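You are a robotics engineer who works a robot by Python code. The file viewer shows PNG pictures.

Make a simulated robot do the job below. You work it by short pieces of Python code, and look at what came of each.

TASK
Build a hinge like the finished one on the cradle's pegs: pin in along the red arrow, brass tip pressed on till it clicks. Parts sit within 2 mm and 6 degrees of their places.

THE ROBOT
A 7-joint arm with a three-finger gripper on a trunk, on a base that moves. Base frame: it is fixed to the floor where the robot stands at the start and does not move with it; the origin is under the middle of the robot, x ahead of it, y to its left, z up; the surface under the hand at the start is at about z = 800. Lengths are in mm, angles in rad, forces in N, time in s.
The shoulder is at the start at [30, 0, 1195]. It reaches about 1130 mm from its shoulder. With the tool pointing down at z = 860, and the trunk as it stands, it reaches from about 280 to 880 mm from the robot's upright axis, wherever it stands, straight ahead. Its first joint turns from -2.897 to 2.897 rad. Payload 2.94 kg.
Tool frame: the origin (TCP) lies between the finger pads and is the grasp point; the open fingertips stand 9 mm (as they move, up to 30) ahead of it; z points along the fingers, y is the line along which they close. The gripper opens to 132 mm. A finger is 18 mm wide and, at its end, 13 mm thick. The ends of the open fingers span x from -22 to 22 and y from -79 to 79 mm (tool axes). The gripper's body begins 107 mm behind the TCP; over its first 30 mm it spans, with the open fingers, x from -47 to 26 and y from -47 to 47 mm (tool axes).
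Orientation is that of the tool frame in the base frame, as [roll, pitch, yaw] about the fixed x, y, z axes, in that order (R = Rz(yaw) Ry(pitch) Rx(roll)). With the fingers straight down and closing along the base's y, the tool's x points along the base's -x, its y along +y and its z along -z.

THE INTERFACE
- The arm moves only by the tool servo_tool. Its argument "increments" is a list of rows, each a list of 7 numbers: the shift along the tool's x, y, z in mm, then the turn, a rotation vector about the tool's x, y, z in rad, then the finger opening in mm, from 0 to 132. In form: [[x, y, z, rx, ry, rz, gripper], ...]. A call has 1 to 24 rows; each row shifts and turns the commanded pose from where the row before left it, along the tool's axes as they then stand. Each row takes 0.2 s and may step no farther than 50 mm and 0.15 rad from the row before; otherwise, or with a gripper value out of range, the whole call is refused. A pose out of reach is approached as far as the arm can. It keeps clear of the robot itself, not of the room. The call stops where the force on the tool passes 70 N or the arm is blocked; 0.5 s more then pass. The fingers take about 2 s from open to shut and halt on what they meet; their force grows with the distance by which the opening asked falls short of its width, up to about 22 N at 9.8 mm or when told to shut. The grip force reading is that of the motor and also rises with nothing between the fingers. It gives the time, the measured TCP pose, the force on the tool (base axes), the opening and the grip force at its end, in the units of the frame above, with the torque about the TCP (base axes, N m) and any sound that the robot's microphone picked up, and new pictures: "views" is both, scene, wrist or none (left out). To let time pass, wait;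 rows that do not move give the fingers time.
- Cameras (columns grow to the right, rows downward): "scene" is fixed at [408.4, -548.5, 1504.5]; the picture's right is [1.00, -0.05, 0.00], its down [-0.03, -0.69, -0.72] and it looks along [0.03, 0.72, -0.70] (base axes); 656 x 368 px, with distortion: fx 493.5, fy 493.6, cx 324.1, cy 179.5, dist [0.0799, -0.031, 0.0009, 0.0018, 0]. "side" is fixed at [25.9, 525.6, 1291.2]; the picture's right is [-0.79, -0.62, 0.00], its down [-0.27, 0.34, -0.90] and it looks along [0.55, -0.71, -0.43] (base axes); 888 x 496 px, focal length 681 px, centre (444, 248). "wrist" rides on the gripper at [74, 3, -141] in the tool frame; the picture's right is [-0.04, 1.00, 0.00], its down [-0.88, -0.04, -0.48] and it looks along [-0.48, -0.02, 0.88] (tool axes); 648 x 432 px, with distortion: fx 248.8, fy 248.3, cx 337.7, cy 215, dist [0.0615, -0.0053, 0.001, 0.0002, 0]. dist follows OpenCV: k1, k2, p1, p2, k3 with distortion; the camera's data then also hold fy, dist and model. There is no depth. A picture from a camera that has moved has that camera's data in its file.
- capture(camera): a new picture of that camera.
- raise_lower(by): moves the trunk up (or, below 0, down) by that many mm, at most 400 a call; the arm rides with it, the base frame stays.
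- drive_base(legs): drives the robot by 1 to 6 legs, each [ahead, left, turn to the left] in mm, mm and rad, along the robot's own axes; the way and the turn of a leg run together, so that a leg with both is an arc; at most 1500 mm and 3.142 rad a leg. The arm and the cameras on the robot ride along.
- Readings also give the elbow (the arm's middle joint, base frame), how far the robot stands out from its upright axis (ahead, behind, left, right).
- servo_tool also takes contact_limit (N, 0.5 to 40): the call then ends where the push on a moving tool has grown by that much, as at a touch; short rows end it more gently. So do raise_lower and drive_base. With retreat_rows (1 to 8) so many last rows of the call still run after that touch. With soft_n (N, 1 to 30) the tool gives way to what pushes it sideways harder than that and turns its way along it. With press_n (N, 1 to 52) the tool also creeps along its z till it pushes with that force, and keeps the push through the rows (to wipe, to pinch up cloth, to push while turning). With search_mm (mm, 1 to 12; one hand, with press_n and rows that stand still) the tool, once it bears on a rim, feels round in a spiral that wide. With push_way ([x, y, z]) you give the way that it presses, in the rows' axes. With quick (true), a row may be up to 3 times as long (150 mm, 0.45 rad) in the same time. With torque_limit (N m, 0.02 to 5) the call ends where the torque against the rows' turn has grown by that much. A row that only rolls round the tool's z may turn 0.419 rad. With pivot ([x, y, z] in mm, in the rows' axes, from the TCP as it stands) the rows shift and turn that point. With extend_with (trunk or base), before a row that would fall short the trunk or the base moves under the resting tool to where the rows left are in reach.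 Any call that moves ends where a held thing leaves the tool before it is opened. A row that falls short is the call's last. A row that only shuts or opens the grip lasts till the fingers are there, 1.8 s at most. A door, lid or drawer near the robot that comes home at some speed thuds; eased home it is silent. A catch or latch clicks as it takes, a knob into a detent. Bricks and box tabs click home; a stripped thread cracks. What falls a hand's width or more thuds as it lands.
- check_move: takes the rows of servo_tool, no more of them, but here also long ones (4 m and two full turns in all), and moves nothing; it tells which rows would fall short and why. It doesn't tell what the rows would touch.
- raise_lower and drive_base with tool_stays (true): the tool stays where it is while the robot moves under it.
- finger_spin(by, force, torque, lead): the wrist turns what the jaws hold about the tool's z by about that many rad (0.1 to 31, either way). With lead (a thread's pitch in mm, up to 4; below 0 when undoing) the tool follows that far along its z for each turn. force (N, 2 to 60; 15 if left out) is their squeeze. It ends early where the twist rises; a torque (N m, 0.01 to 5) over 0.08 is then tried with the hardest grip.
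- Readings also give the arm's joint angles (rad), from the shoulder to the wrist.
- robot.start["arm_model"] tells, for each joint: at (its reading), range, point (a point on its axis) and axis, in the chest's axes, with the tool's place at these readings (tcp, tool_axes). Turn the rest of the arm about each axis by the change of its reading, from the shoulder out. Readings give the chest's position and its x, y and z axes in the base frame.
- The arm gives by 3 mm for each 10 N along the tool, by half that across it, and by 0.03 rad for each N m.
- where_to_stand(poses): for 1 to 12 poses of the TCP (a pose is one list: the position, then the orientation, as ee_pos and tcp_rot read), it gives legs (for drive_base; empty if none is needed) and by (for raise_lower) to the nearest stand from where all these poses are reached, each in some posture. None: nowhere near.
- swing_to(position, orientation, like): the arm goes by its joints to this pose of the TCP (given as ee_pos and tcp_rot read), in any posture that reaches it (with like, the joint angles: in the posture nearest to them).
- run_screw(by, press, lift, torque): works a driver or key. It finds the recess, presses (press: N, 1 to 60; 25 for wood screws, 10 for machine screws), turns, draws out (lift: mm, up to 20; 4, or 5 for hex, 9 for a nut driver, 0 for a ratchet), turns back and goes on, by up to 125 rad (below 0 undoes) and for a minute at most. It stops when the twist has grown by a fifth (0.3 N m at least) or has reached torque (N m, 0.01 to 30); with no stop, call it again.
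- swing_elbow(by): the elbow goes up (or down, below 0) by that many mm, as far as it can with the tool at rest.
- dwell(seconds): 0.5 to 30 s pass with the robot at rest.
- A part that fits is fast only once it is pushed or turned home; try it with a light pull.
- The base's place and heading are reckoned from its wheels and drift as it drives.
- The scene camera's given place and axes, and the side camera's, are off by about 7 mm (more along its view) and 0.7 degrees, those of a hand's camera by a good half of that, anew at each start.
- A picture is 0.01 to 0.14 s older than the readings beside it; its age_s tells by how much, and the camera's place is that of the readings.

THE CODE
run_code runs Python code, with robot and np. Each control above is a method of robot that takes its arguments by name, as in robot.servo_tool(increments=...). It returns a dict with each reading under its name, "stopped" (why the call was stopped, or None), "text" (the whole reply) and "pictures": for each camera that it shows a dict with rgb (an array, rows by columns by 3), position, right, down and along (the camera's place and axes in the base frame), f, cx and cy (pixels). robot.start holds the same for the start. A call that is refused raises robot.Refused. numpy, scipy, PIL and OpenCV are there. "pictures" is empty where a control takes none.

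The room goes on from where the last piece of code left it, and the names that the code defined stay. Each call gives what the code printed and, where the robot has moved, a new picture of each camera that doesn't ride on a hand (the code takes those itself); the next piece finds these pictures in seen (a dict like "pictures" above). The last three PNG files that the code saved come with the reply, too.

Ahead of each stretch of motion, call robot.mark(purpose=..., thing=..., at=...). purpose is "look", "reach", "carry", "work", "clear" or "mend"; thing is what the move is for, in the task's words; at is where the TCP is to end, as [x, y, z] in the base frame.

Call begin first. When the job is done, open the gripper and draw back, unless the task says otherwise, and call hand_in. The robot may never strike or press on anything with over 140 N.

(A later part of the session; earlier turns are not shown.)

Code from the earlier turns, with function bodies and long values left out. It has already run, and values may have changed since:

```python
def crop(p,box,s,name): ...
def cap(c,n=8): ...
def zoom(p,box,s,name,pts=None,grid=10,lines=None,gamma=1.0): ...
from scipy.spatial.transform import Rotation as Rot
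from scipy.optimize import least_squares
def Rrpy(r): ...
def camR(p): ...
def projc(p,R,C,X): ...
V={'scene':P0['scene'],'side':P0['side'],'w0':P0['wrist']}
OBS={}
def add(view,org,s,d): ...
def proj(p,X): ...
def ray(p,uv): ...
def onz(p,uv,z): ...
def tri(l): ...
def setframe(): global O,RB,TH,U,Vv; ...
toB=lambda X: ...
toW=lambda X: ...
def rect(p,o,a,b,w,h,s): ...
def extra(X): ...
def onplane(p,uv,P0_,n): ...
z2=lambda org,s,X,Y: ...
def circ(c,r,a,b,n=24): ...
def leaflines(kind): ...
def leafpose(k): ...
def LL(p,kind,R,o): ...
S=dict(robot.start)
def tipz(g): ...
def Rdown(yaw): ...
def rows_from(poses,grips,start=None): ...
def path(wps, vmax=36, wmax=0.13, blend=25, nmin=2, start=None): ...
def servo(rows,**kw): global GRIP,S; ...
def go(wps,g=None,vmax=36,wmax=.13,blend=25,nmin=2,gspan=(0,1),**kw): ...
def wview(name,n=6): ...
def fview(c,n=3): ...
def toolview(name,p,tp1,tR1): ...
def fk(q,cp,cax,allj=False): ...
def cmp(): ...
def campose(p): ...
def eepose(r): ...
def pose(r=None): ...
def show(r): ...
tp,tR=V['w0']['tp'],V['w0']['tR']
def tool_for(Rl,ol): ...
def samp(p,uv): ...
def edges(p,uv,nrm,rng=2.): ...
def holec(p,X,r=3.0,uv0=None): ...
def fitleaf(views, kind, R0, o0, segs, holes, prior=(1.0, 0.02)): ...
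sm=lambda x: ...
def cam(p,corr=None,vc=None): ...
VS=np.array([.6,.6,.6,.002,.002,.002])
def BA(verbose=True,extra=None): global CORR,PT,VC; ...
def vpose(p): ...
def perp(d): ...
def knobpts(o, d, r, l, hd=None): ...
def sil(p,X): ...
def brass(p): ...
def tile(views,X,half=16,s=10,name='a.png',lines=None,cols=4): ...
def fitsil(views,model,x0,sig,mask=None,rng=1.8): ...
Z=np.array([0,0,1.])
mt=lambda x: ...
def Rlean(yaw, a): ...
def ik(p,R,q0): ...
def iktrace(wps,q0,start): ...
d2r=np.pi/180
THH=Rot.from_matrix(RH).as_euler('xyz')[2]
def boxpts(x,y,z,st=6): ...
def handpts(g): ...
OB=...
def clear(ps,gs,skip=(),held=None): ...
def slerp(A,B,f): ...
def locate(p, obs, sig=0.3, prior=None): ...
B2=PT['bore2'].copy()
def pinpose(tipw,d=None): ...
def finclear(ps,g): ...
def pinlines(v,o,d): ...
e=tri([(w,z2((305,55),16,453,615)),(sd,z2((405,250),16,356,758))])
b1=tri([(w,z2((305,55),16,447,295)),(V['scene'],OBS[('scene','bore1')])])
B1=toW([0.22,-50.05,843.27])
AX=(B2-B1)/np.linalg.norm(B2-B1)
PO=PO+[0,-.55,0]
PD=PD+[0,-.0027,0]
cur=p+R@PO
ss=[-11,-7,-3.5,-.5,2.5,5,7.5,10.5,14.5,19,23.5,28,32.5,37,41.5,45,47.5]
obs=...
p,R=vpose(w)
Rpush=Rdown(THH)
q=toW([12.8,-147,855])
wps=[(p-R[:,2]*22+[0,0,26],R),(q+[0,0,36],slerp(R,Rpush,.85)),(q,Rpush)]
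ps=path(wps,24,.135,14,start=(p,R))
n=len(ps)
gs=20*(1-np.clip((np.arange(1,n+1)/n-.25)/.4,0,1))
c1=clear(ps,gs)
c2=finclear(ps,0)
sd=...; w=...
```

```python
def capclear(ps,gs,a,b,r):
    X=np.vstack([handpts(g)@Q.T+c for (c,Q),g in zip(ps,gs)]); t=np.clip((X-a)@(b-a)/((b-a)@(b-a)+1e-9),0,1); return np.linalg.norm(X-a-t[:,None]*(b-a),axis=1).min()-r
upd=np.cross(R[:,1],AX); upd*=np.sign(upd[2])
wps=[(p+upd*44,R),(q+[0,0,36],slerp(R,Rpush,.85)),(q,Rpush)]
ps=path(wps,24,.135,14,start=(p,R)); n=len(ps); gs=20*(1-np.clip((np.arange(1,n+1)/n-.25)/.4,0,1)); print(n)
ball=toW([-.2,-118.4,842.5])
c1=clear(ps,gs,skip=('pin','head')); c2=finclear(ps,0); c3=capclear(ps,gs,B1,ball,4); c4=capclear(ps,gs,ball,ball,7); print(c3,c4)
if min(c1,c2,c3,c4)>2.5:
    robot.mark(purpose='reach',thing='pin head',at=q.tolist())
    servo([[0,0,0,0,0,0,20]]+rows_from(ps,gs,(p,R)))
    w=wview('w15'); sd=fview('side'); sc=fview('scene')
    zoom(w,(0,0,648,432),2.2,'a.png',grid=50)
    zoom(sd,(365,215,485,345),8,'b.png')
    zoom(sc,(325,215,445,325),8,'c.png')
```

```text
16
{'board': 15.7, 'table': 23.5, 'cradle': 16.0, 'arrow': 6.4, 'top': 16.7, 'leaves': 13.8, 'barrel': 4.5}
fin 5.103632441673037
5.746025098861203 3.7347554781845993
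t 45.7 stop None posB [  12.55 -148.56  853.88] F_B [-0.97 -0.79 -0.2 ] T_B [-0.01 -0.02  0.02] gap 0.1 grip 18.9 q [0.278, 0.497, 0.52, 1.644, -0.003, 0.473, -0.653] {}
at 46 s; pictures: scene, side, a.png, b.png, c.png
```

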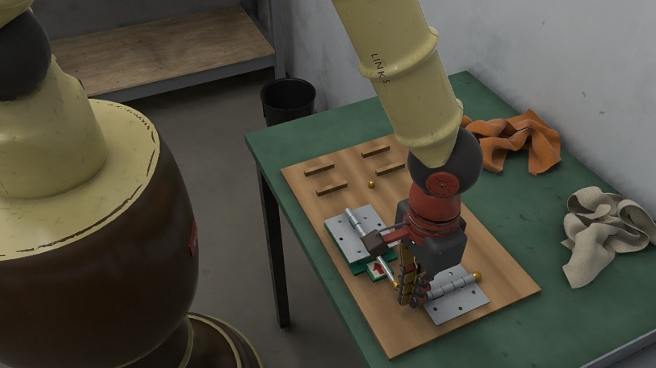

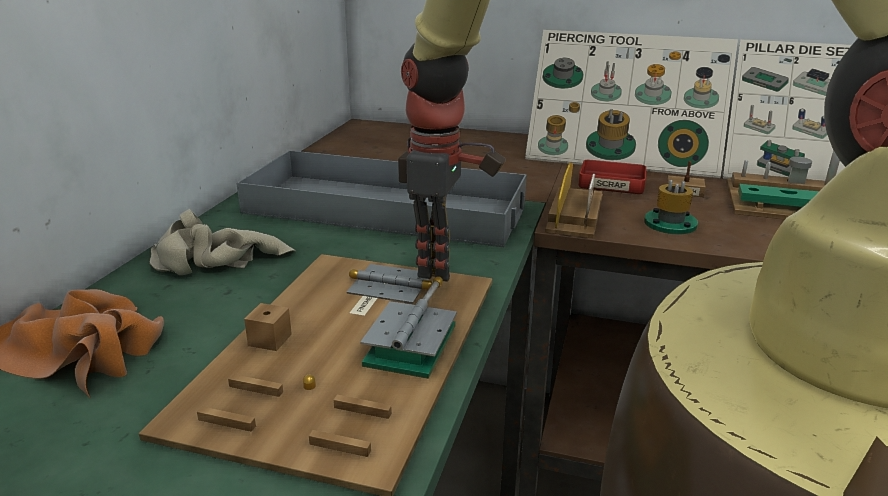

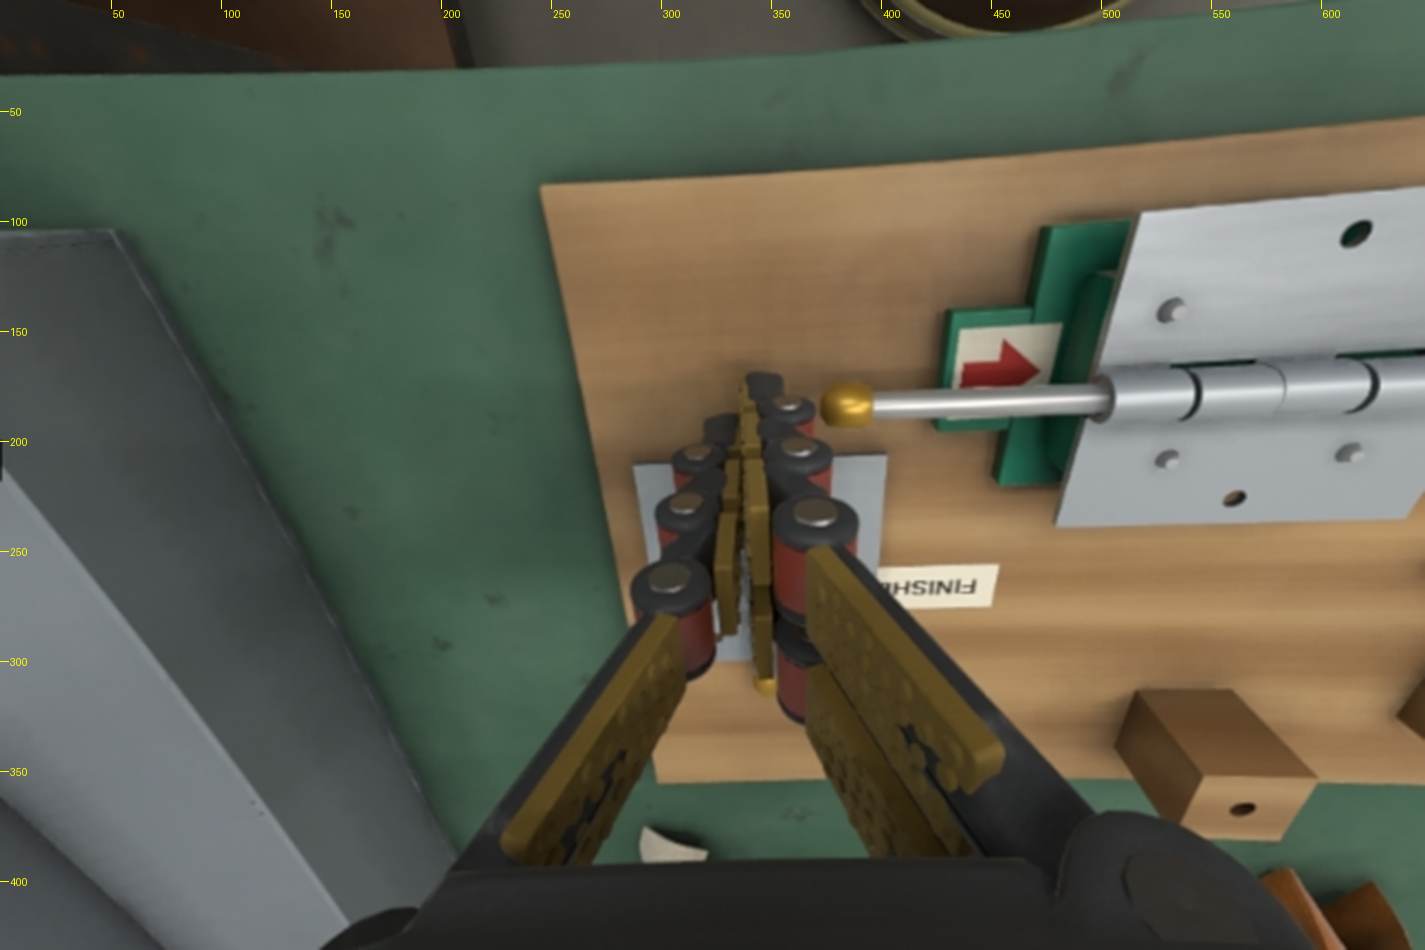

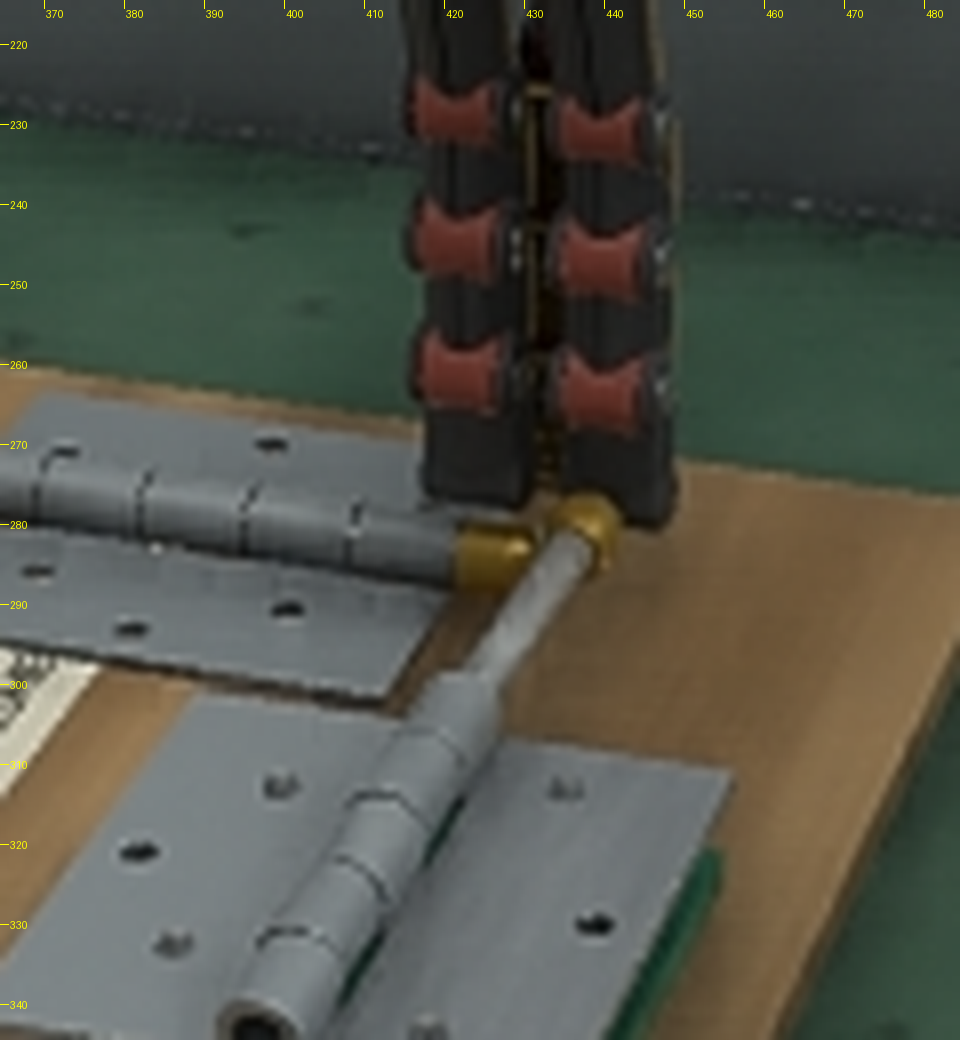

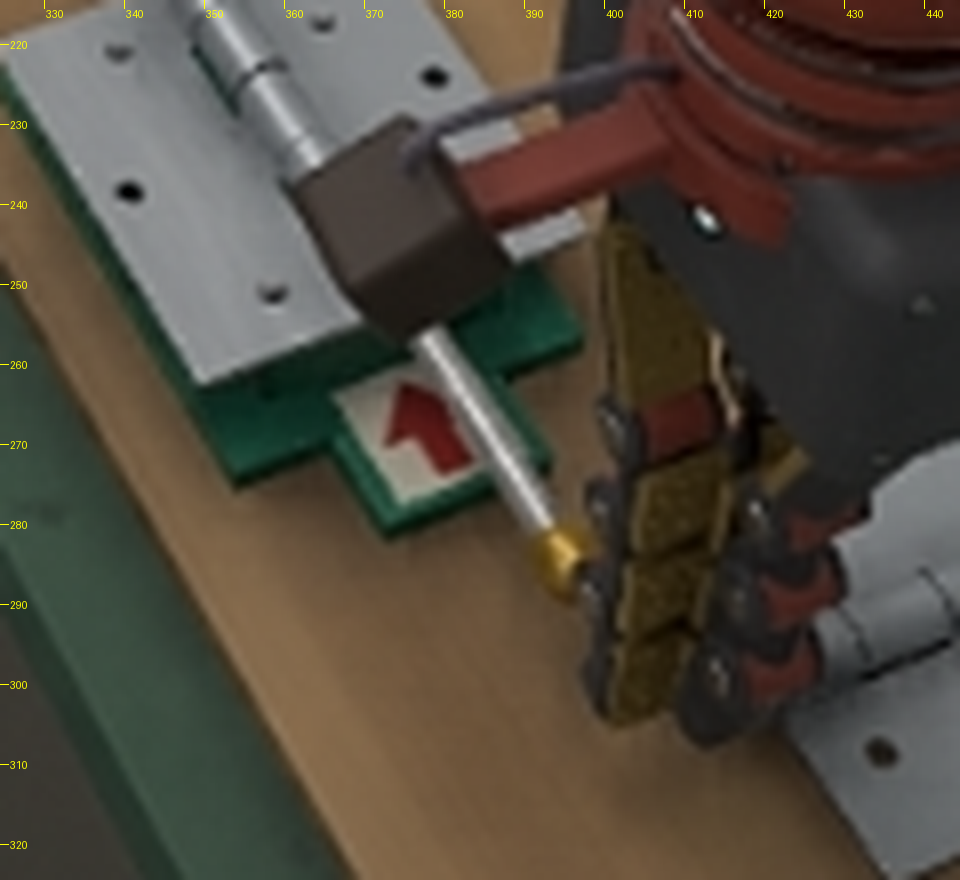

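```python
obs=[(PT[n],holec(w,PT[n])[0]) for n in ['HAh','HBh']]+[(PT[n],z2((0,0),2.2,*xy)) for n,xy in dict(b1=(540,184),Fc4=(633,464),Fc1=(887,455),phole=(1243,808),k2=(1318,776)).items()]
locate(w,obs,prior=VS*1.5); p,R=vpose(w)
ball=tri([(w,z2((0,0),2.2,846,404)),(sc,z2((325,215),8,568,566)),(sd,z2((365,215),8,584,533))]); print(toB(p),toB(ball),(ball-p)@R)
ss=np.r_[np.arange(4.5,66,4.7),68.5,71,73,75,76.5,78]
ps=[(p+AX*s+Z*min(1,max(0,s-10)/40)*1.0,R) for s in ss]
robot.mark(purpose='work',thing='pin',at=(p+AX*72).tolist())
servo(rows_from(ps,[0]*len(ps),(p,R)),contact_limit=10)
print(S['text'])
w=wview('w16'); sd=fview('side'); sc=fview('scene')
zoom(w,(310,90,600,260),5,'a.png')
zoom(sd,(345,255,475,385),8,'b.png')
```

```text
locate [0.89 0.31 0.14] [ 0.14 -2.04  1.11] res [0.79 0.8  0.76 0.52 0.51 0.79 0.61]
[  13.73 -148.14  854.17] [  -0.27 -117.93  839.43] [14.25 30.15 14.63]
t 50.1 stop None posB [ 11.8  -72.26 857.22] F_B [ 0.45 -6.56 -1.  ] T_B [-0.06  0.03  0.08] gap 0.1 grip 18.6 q [0.155, 0.412, 0.565, 1.752, -0.012, 0.401, -0.524] {}
time: 50.1
ee_pos: [532.0, -80.3, 857.9]
tcp_rot: [-3.134, 0.001, -2.761]
wrist_force: [2.9, -5.9, -1.0]
ft_torque: [-0.07, 0.0, 0.08]
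finger_gap: 0.1
grip_force: 18.6
joint angles: [0.155, 0.412, 0.565, 1.752, -0.012, 0.401, -0.524]
elbow: [324.4, -45.5, 1493.2]
joints allow a turn about the tool's z of: [3.491, -2.443]
trunk travel left (down, up): [-259.0, 281.0]
robot x, y, heading: [-1.1, 0.6, 0.002]
stands out: [587.0, 270.0, 270.0, 270.0]
chest position: [5.6, -0.4, 1193.6]
chest axes: [[1.0, -0.0002, -0.0051], [0.0002, 1.0, 0.0006], [0.0051, -0.0006, 1.0]]
at 50 s; pictures: scene, side, a.png, b.png
```

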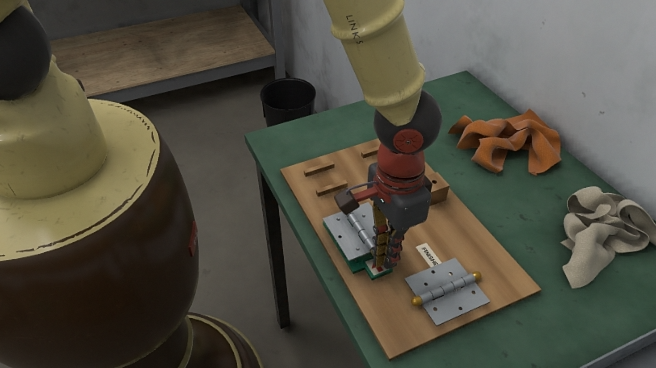

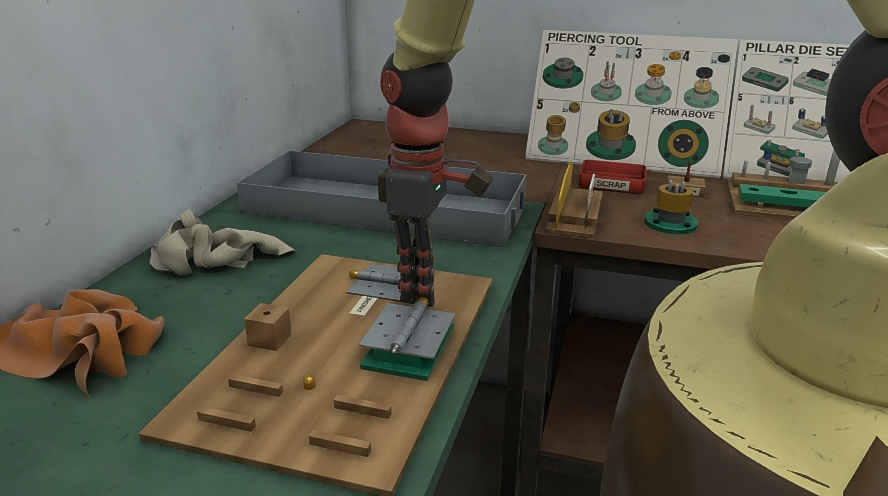

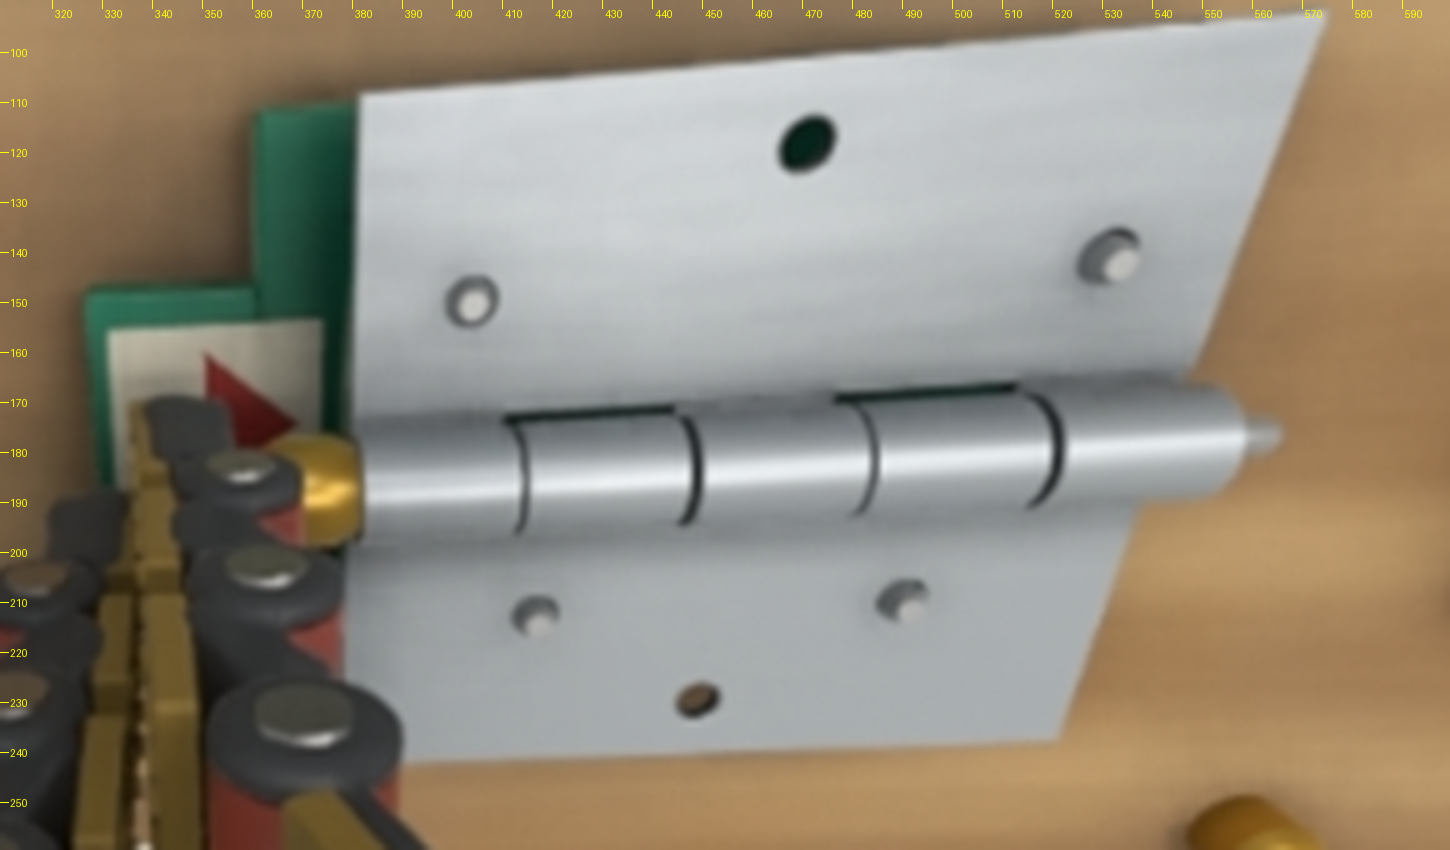

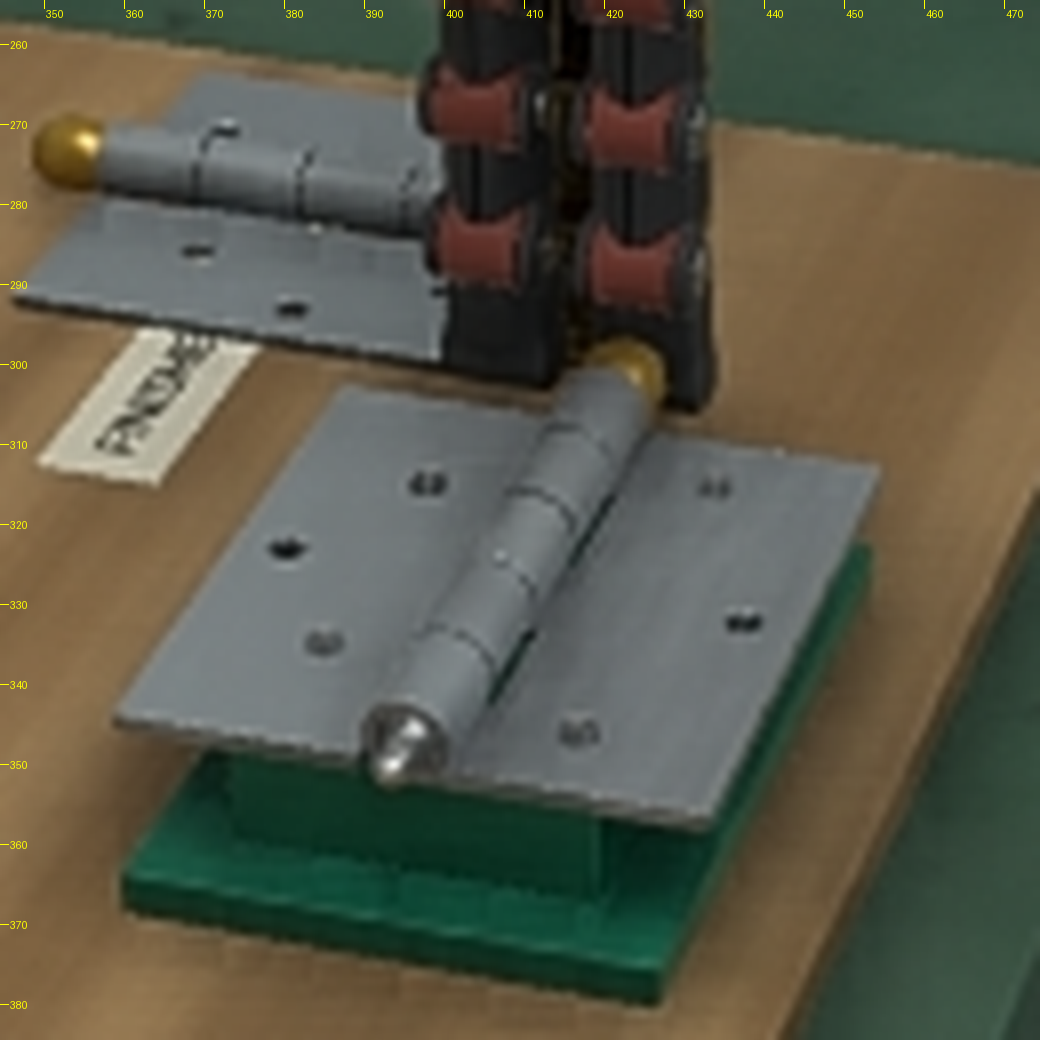

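```python
def fitpts(views_pts,rigid):  # planar shift+yaw of rigid set
    def T(x,X): return (X-O)@Rot.from_euler('z',x[2]).as_matrix().T+O+x[0]*U+x[1]*Vv
    s=least_squares(lambda x:np.concatenate([proj(v,T(x,rigid[n]))[0]-uv for v,n,uv in views_pts]),np.zeros(3),x_scale=[1,1,.01]); print('shift',s.x[:2],np.degrees(s.x[2]),s.fun); return lambda X:T(s.x,X)
T=fitpts([(sd,n,z2((345,255),8,*xy)) for n,xy in dict(HAh=(744,623),HBh=(287,549),cb2=(659,975),cb3=(122,875),HB2=(113,716),HA1=(882,467)).items()],PT)
print('box corner',(onplane(V['scene'],z2((320,0),8,717,226),tp-47*tR[:,0],tR[:,0])-tp)@tR)
print('rests A',[toB(onz(V['w1'],z2((280,0),5.5,*xy),821.5)) for xy in [(1240,934),(1303,932)]])
print('rests B',[toB(onz(V['w9'],z2((0,0),2.2,*xy),821.5)) for xy in [(166,402),(192,400),(250,550),(349,398)]])
# finished hinge ends
def sph(c,r):
    g=np.random.RandomState(0).randn(3000,3); return c+r*g/np.linalg.norm(g,axis=1)[:,None]
ax0=(PT['Fc1']+PT['Fc4'])/2+[0,0,4]; ax1=(PT['Fc2']+PT['Fc3'])/2+[0,0,4]; print(toB(ax0),toB(ax1))
vs=[V['w1'],V['w13'],V['w11'],V['side'],V['scene'],V['w0']]
tile(vs,ax1+6*U,half=14,s=14,lines=lambda p:[sil(p,sph(ax1+5.5*U,7)),proj(p,circ(ax1,7,Vv,Z))],cols=3,name='a.png')
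vs=[V['w1'],V['w4'],V['w9'],V['w11'],V['side'],V['scene']]
tile(vs,ax0-8*U,half=17,s=12,lines=lambda p:[sil(p,knobpts(ax0,-U,7,9))],cols=3,name='b.png')
```

```text
shift [0.34 5.72] 0.49062558898295 [-0.17  0.07  0.09  0.15  0.18 -0.45 -0.4   0.3   0.03 -0.1   0.29  0.  ]
box corner [ -47.    -12.57 -117.18]
rests A [array([109.06, 129.96, 821.5 ]), array([108.93, 139.09, 821.5 ])]
rests B [array([ 42.86, 197.8 , 821.5 ]), array([ 43.34, 189.21, 821.5 ]), array([-19.3 , 198.71, 821.5 ]), array([ 42.59, 137.84, 821.5 ])]
[  30.04 -143.77  816.8 ] [ 129.45 -143.69  817.02]
at 50 s; pictures: a.png, b.png
```

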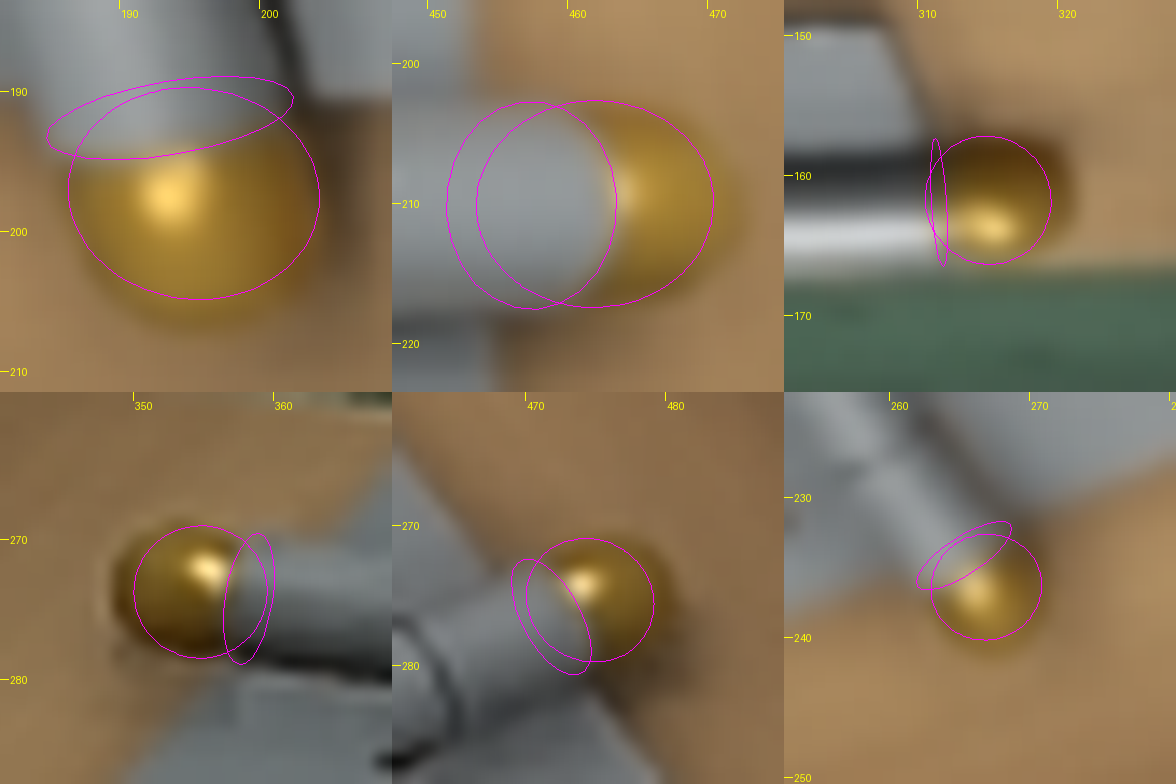

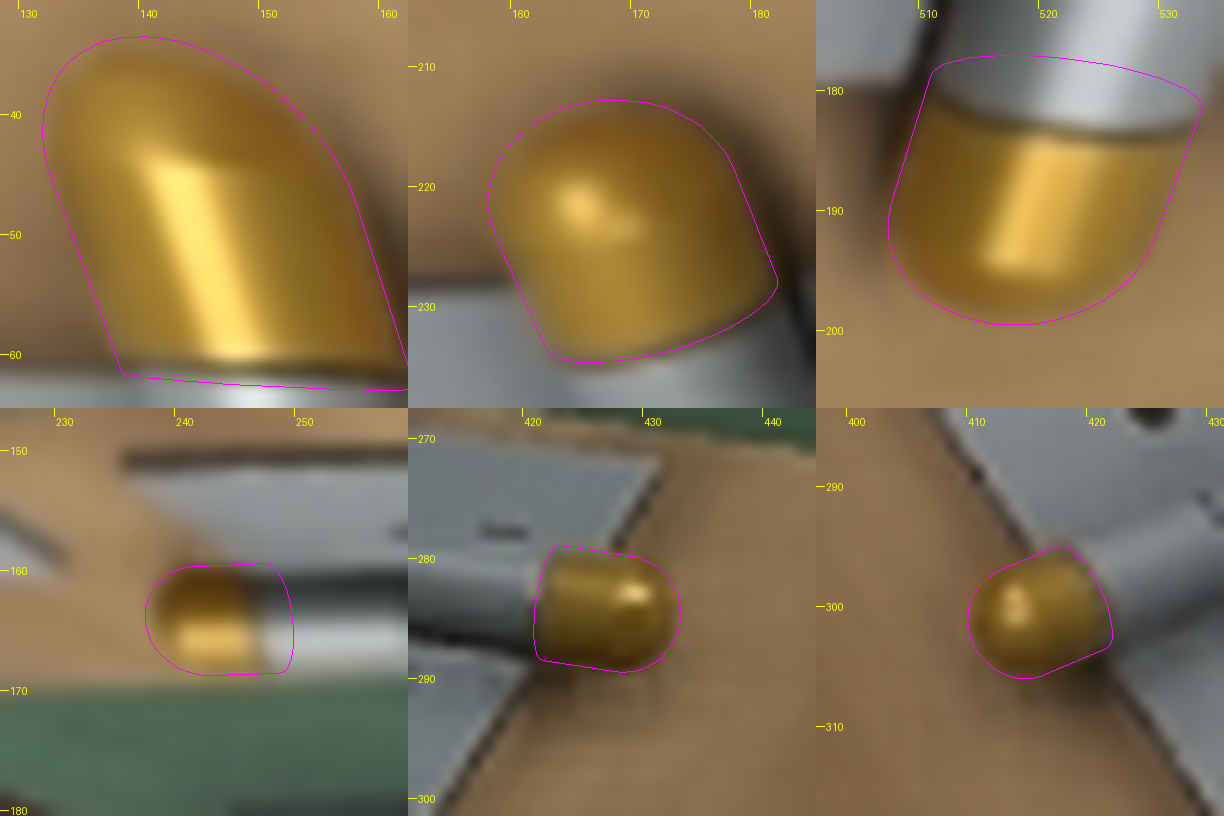

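```python
CR=['cb1','cb2','cb3','cb4','ct1','ct2','ct3','ct4','qA1','qA2','qB1','qB2','HAh','HBh','HA1','HA2','HB1','HB2','bore2','ar1','ar2']
PC={n:T(PT[n]) for n in CR}
for k in ['cradle','arrow','top','leaves','barrel']: OB[k]=OB[k]+np.array([0.3,5.7,0])[:,None]
OB['pin']=np.array(((-2,3.5),(55,64),(840,846))); OB['head']=np.array(((-6.3,8),(-59.5,-44),(836,850.3)))
OB.pop('rests'); OB['restA']=np.array(((108,174),(129.5,192),(800,821.8))); OB['restB1']=np.array(((-20,43.5),(128.5,138.5),(800,821.8))); OB['restB2']=np.array(((-20,43.5),(189,199),(800,821.8)))
TILT=7.5*d2r; Rt=Rlean(THH+np.pi/2,-TILT)
TIPW=toW([85.25,111.44,809.5])
# tip base centre in tool frame: equator (9 up) at x=-6.5; lowest finger corner just clear of the board
zf=27.3; TO=np.array([-6.5+9*np.sin(TILT),0,0]); TO[2]=zf+((22-TO[0])*np.sin(TILT)+.3)/np.cos(TILT); print(TO,Rt.T@Z)
gT=TIPW-Rt@TO
p,R=pose()
wps=[(p-AX*9+[0,0,3],R),(p-AX*9+[0,0,42],R),(gT+[0,0,56],Rt),(gT+[0,0,19],Rt)]
ps=[(p-AX*5,R)]+path(wps[1:],28,.14,18,start=(p-AX*8,R)); n=len(ps); gs=np.where(np.arange(n)<5,0,22); print(n)
c1=clear(ps[1:],gs[1:],skip=('head',))
Rp=Rlean(THH+np.pi/2,np.pi/2-TILT); pp=PC['bore2']-Rp@TO
clear([(pp,Rp)],[14],skip=('tip',)); print(robot.check_move(increments=rows_from([wps[2],(pp+AX*25,Rp),(pp,Rp)],[20]*3))['text'])
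if c1>4:
    robot.mark(purpose='reach',thing='brass tip',at=gT.tolist())
    servo(rows_from(ps,gs,(p+AX*1.2,R)))
    w=wview('w17'); sd=fview('side'); sc=fview('scene'); print(toB(wps[-1][0]))
    zoom(w,(0,0,648,432),2.2,'a.png',grid=50,lines=[sil(w,knobpts(TIPW,Z,7,9,6.6))],pts=proj(w,np.array([PC[n] for n in CR]+[PT[n] for n in ['k1','k2','k3','k4','phole','b2','b3']])))
    zoom(sd,(345,255,475,385),8,'b.png')
    zoom(sc,(315,190,410,285),10,'c.png')
```

```text
[-5.33  0.   31.2 ] [-0.13  0.   -0.99]
18
{'board': 17.5, 'table': 25.3, 'cradle': 25.7, 'arrow': 20.9, 'top': 26.6, 'leaves': 23.2, 'barrel': 18.5, 'pin': 38.0, 'tip': 5.7, 'restA': 17.5, 'restB1': 21.0}
{'board': 10.4, 'table': 18.2, 'cradle': 9.3, 'top': 5.7, 'leaves': 2.8, 'barrel': 1.6, 'pin': 4.2, 'restB1': 12.2, 'restB2': 0.0}
every row is in reach
t 54.8 stop None posB [ 85.76 102.59 856.54] F_B [0.19 0.46 0.1 ] T_B [-0.01  0.01  0.01] gap 21.8 grip 0.0 q [-0.145, 0.405, 0.618, 1.67, 0.281, 0.492, -2.066] {}
[ 85.22 102.09 858.74]
at 55 s; pictures: scene, side, a.png, b.png, c.png
```

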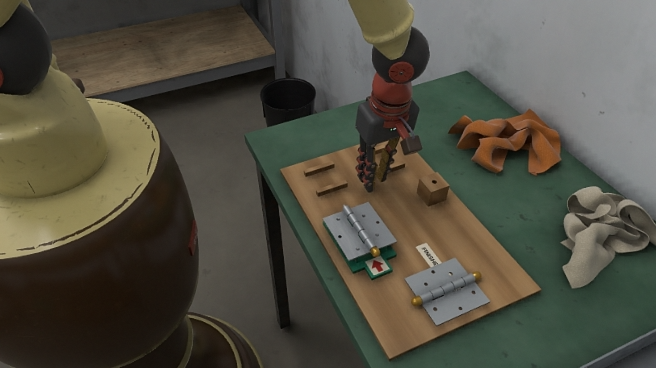

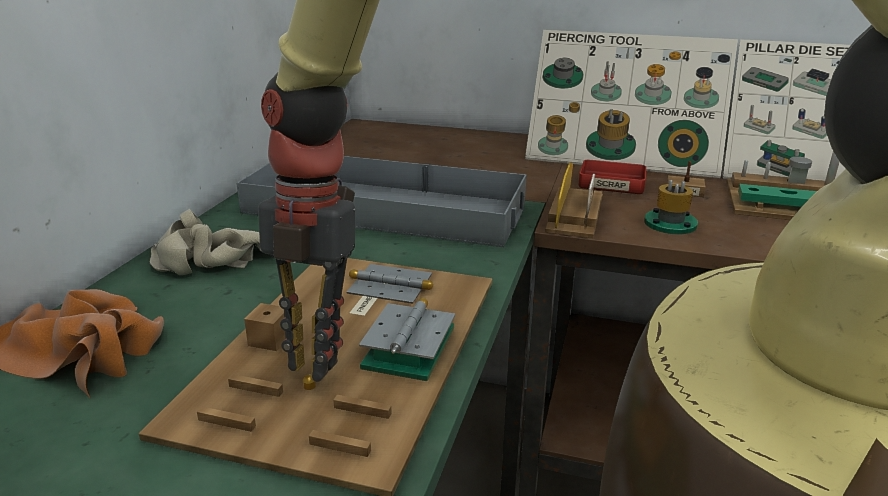

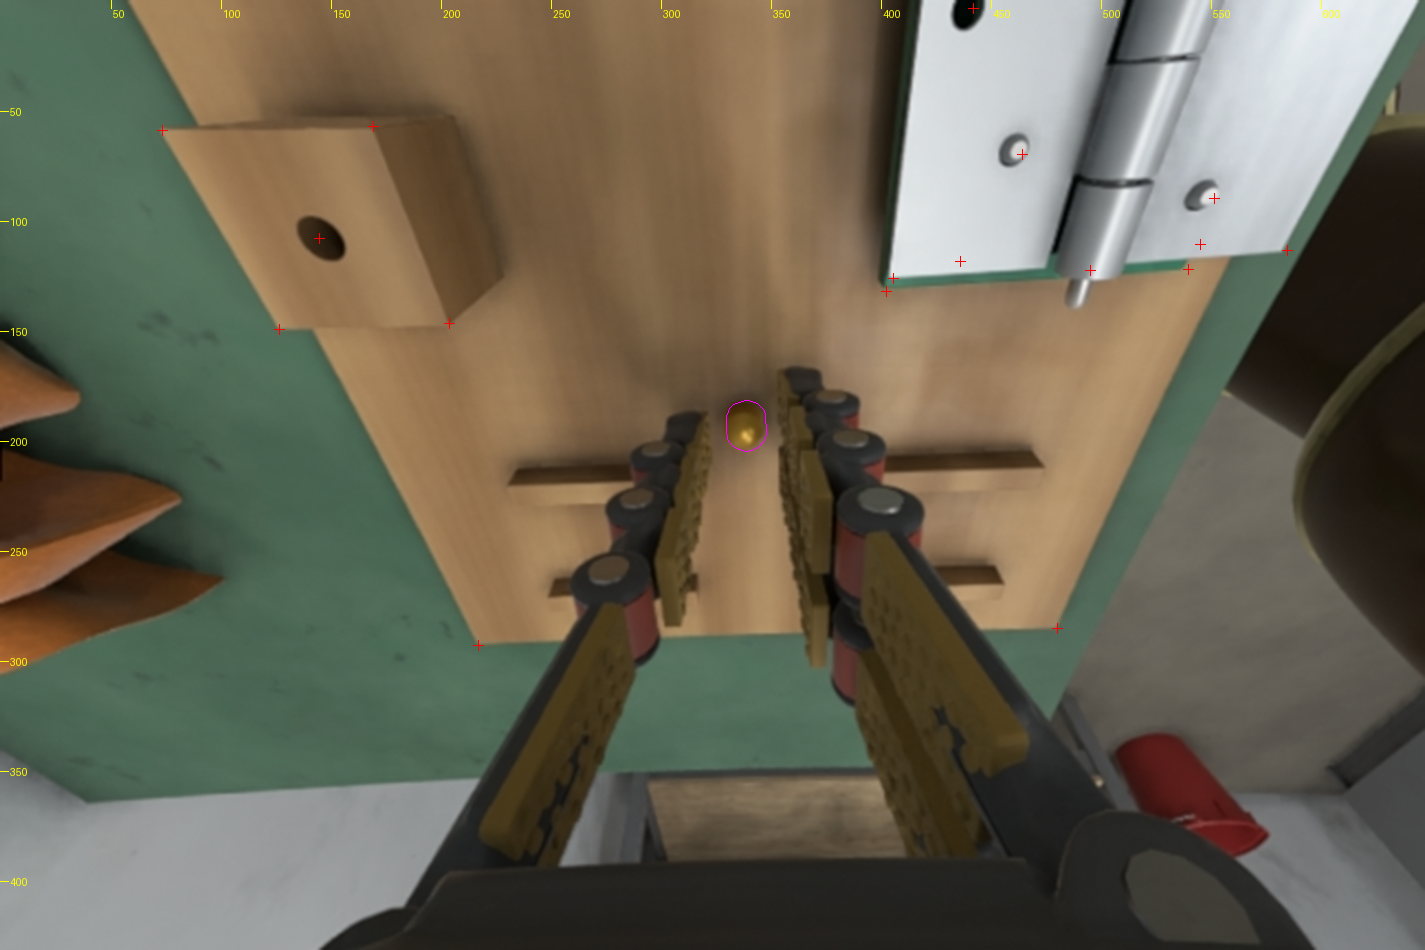

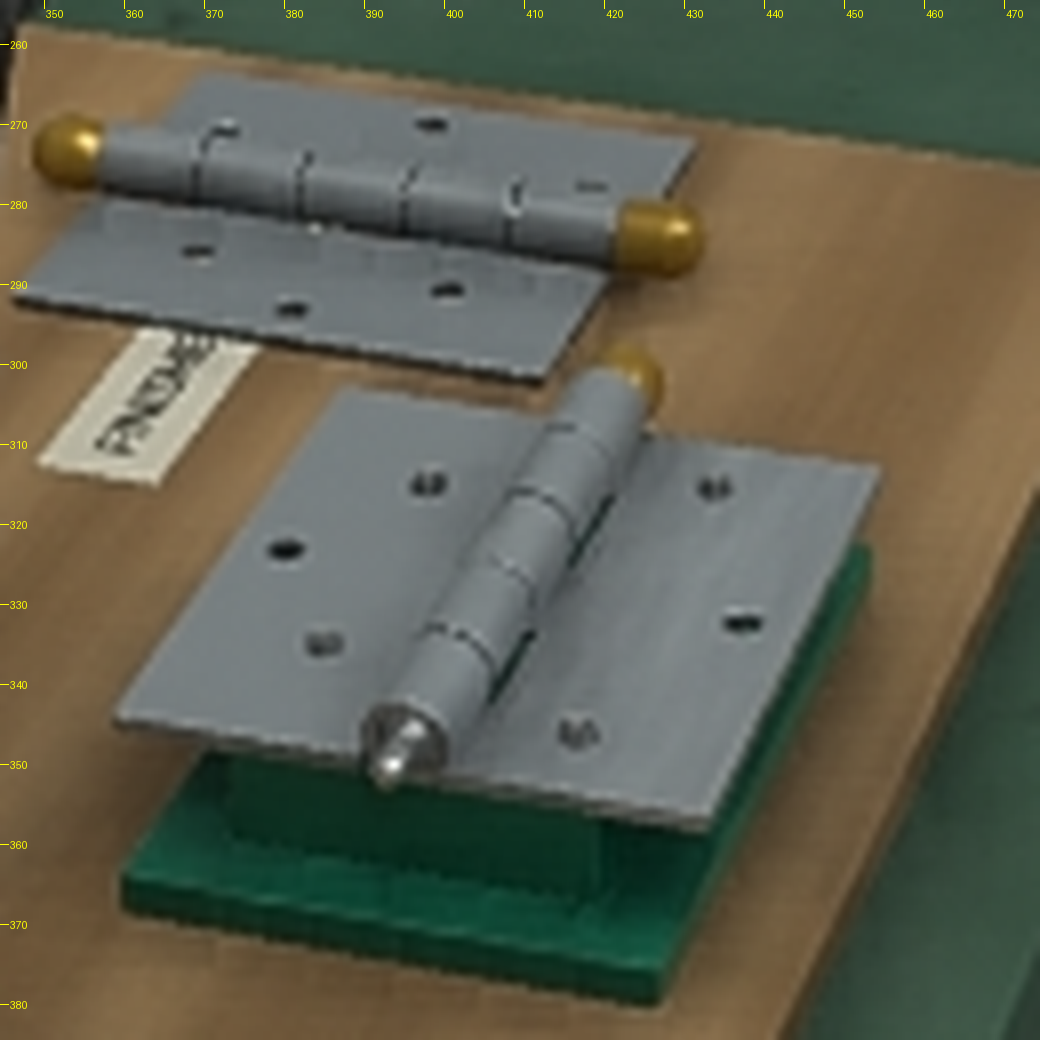

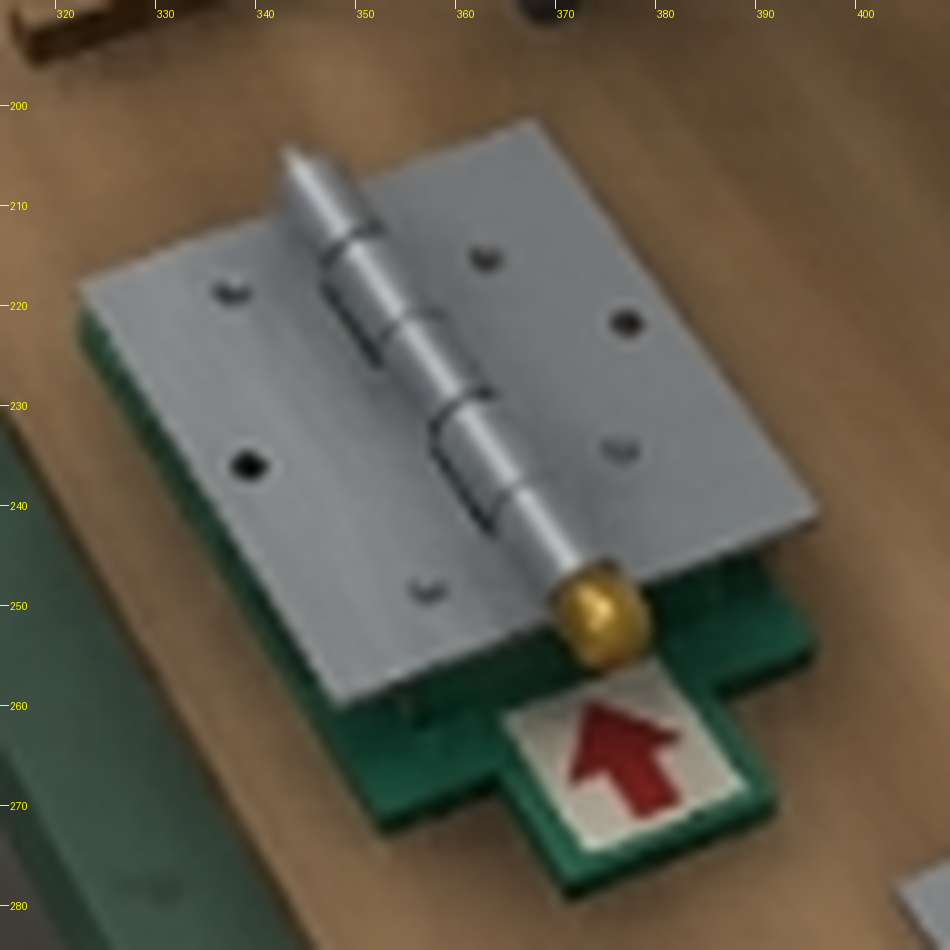

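```python
obs=[(PT['phole'],holec(w,PT['phole'],4.5)[0])]+[(PT[n],z2((0,0),2.2,*xy)) for n,xy in dict(b3=(479,644),b2=(1057,628),k1=(373,127),k2=(449,325),k4=(163,129),k3=(281,329)).items()]
obs+=[(PC[n],z2((0,0),2.2,*xy)) for n,xy in dict(qB2=(1019,153),qA2=(1209,197),HB2=(889,277),HA2=(1285,251)).items()]
locate(w,obs,prior=VS*1.5); p,R=vpose(w); print(toB(p))
mt2=lambda x:knobpts(toW(x[:3]),Z,x[3],9,6.6)
x,e=fitsil([w,V['side'],V['w11'],V['w9'],V['w1']],mt2,[85.25,111.44,809.5,6.9],[2,2,2,.2]); print(x,e)
x,e=fitsil([w],mt2,x,[2,2,.01,.2]); print(x,e)
g=21.8
F=np.array([[-22,g/2,26.4],[-22,g/2+13,26.4],[-9,-g/2,26.4],[9,-g/2,26.4],[-9,-g/2-13,26.4],[22,g/2,26.4],[4,g/2,26.4],[-4,g/2,26.4]])@R.T+p
zoom(w,(295,155,385,235),12,'a.png',pts=proj(w,F),lines=[sil(w,mt2(x))])
zoom(sd,(275,335,350,400),14,'b.png',pts=proj(sd,F),gamma=.7)
zoom(sc,(350,150,400,200),18,'c.png',pts=proj(sc,F),gamma=.7)
```

```text
locate [-0.9  -0.04  0.64] [ 0.32 -2.26 -1.35] res [0.81 0.19 0.18 0.25 1.22 1.   0.41 0.34 0.85 0.78 0.7 ]
[ 85.28 102.59 857.22]
[ 85.47 111.43 809.52   6.63] 0.4779927709294025
[ 85.85 111.39 809.52   6.57] 0.34089087639061044
at 55 s; pictures: a.png, b.png, c.png
```

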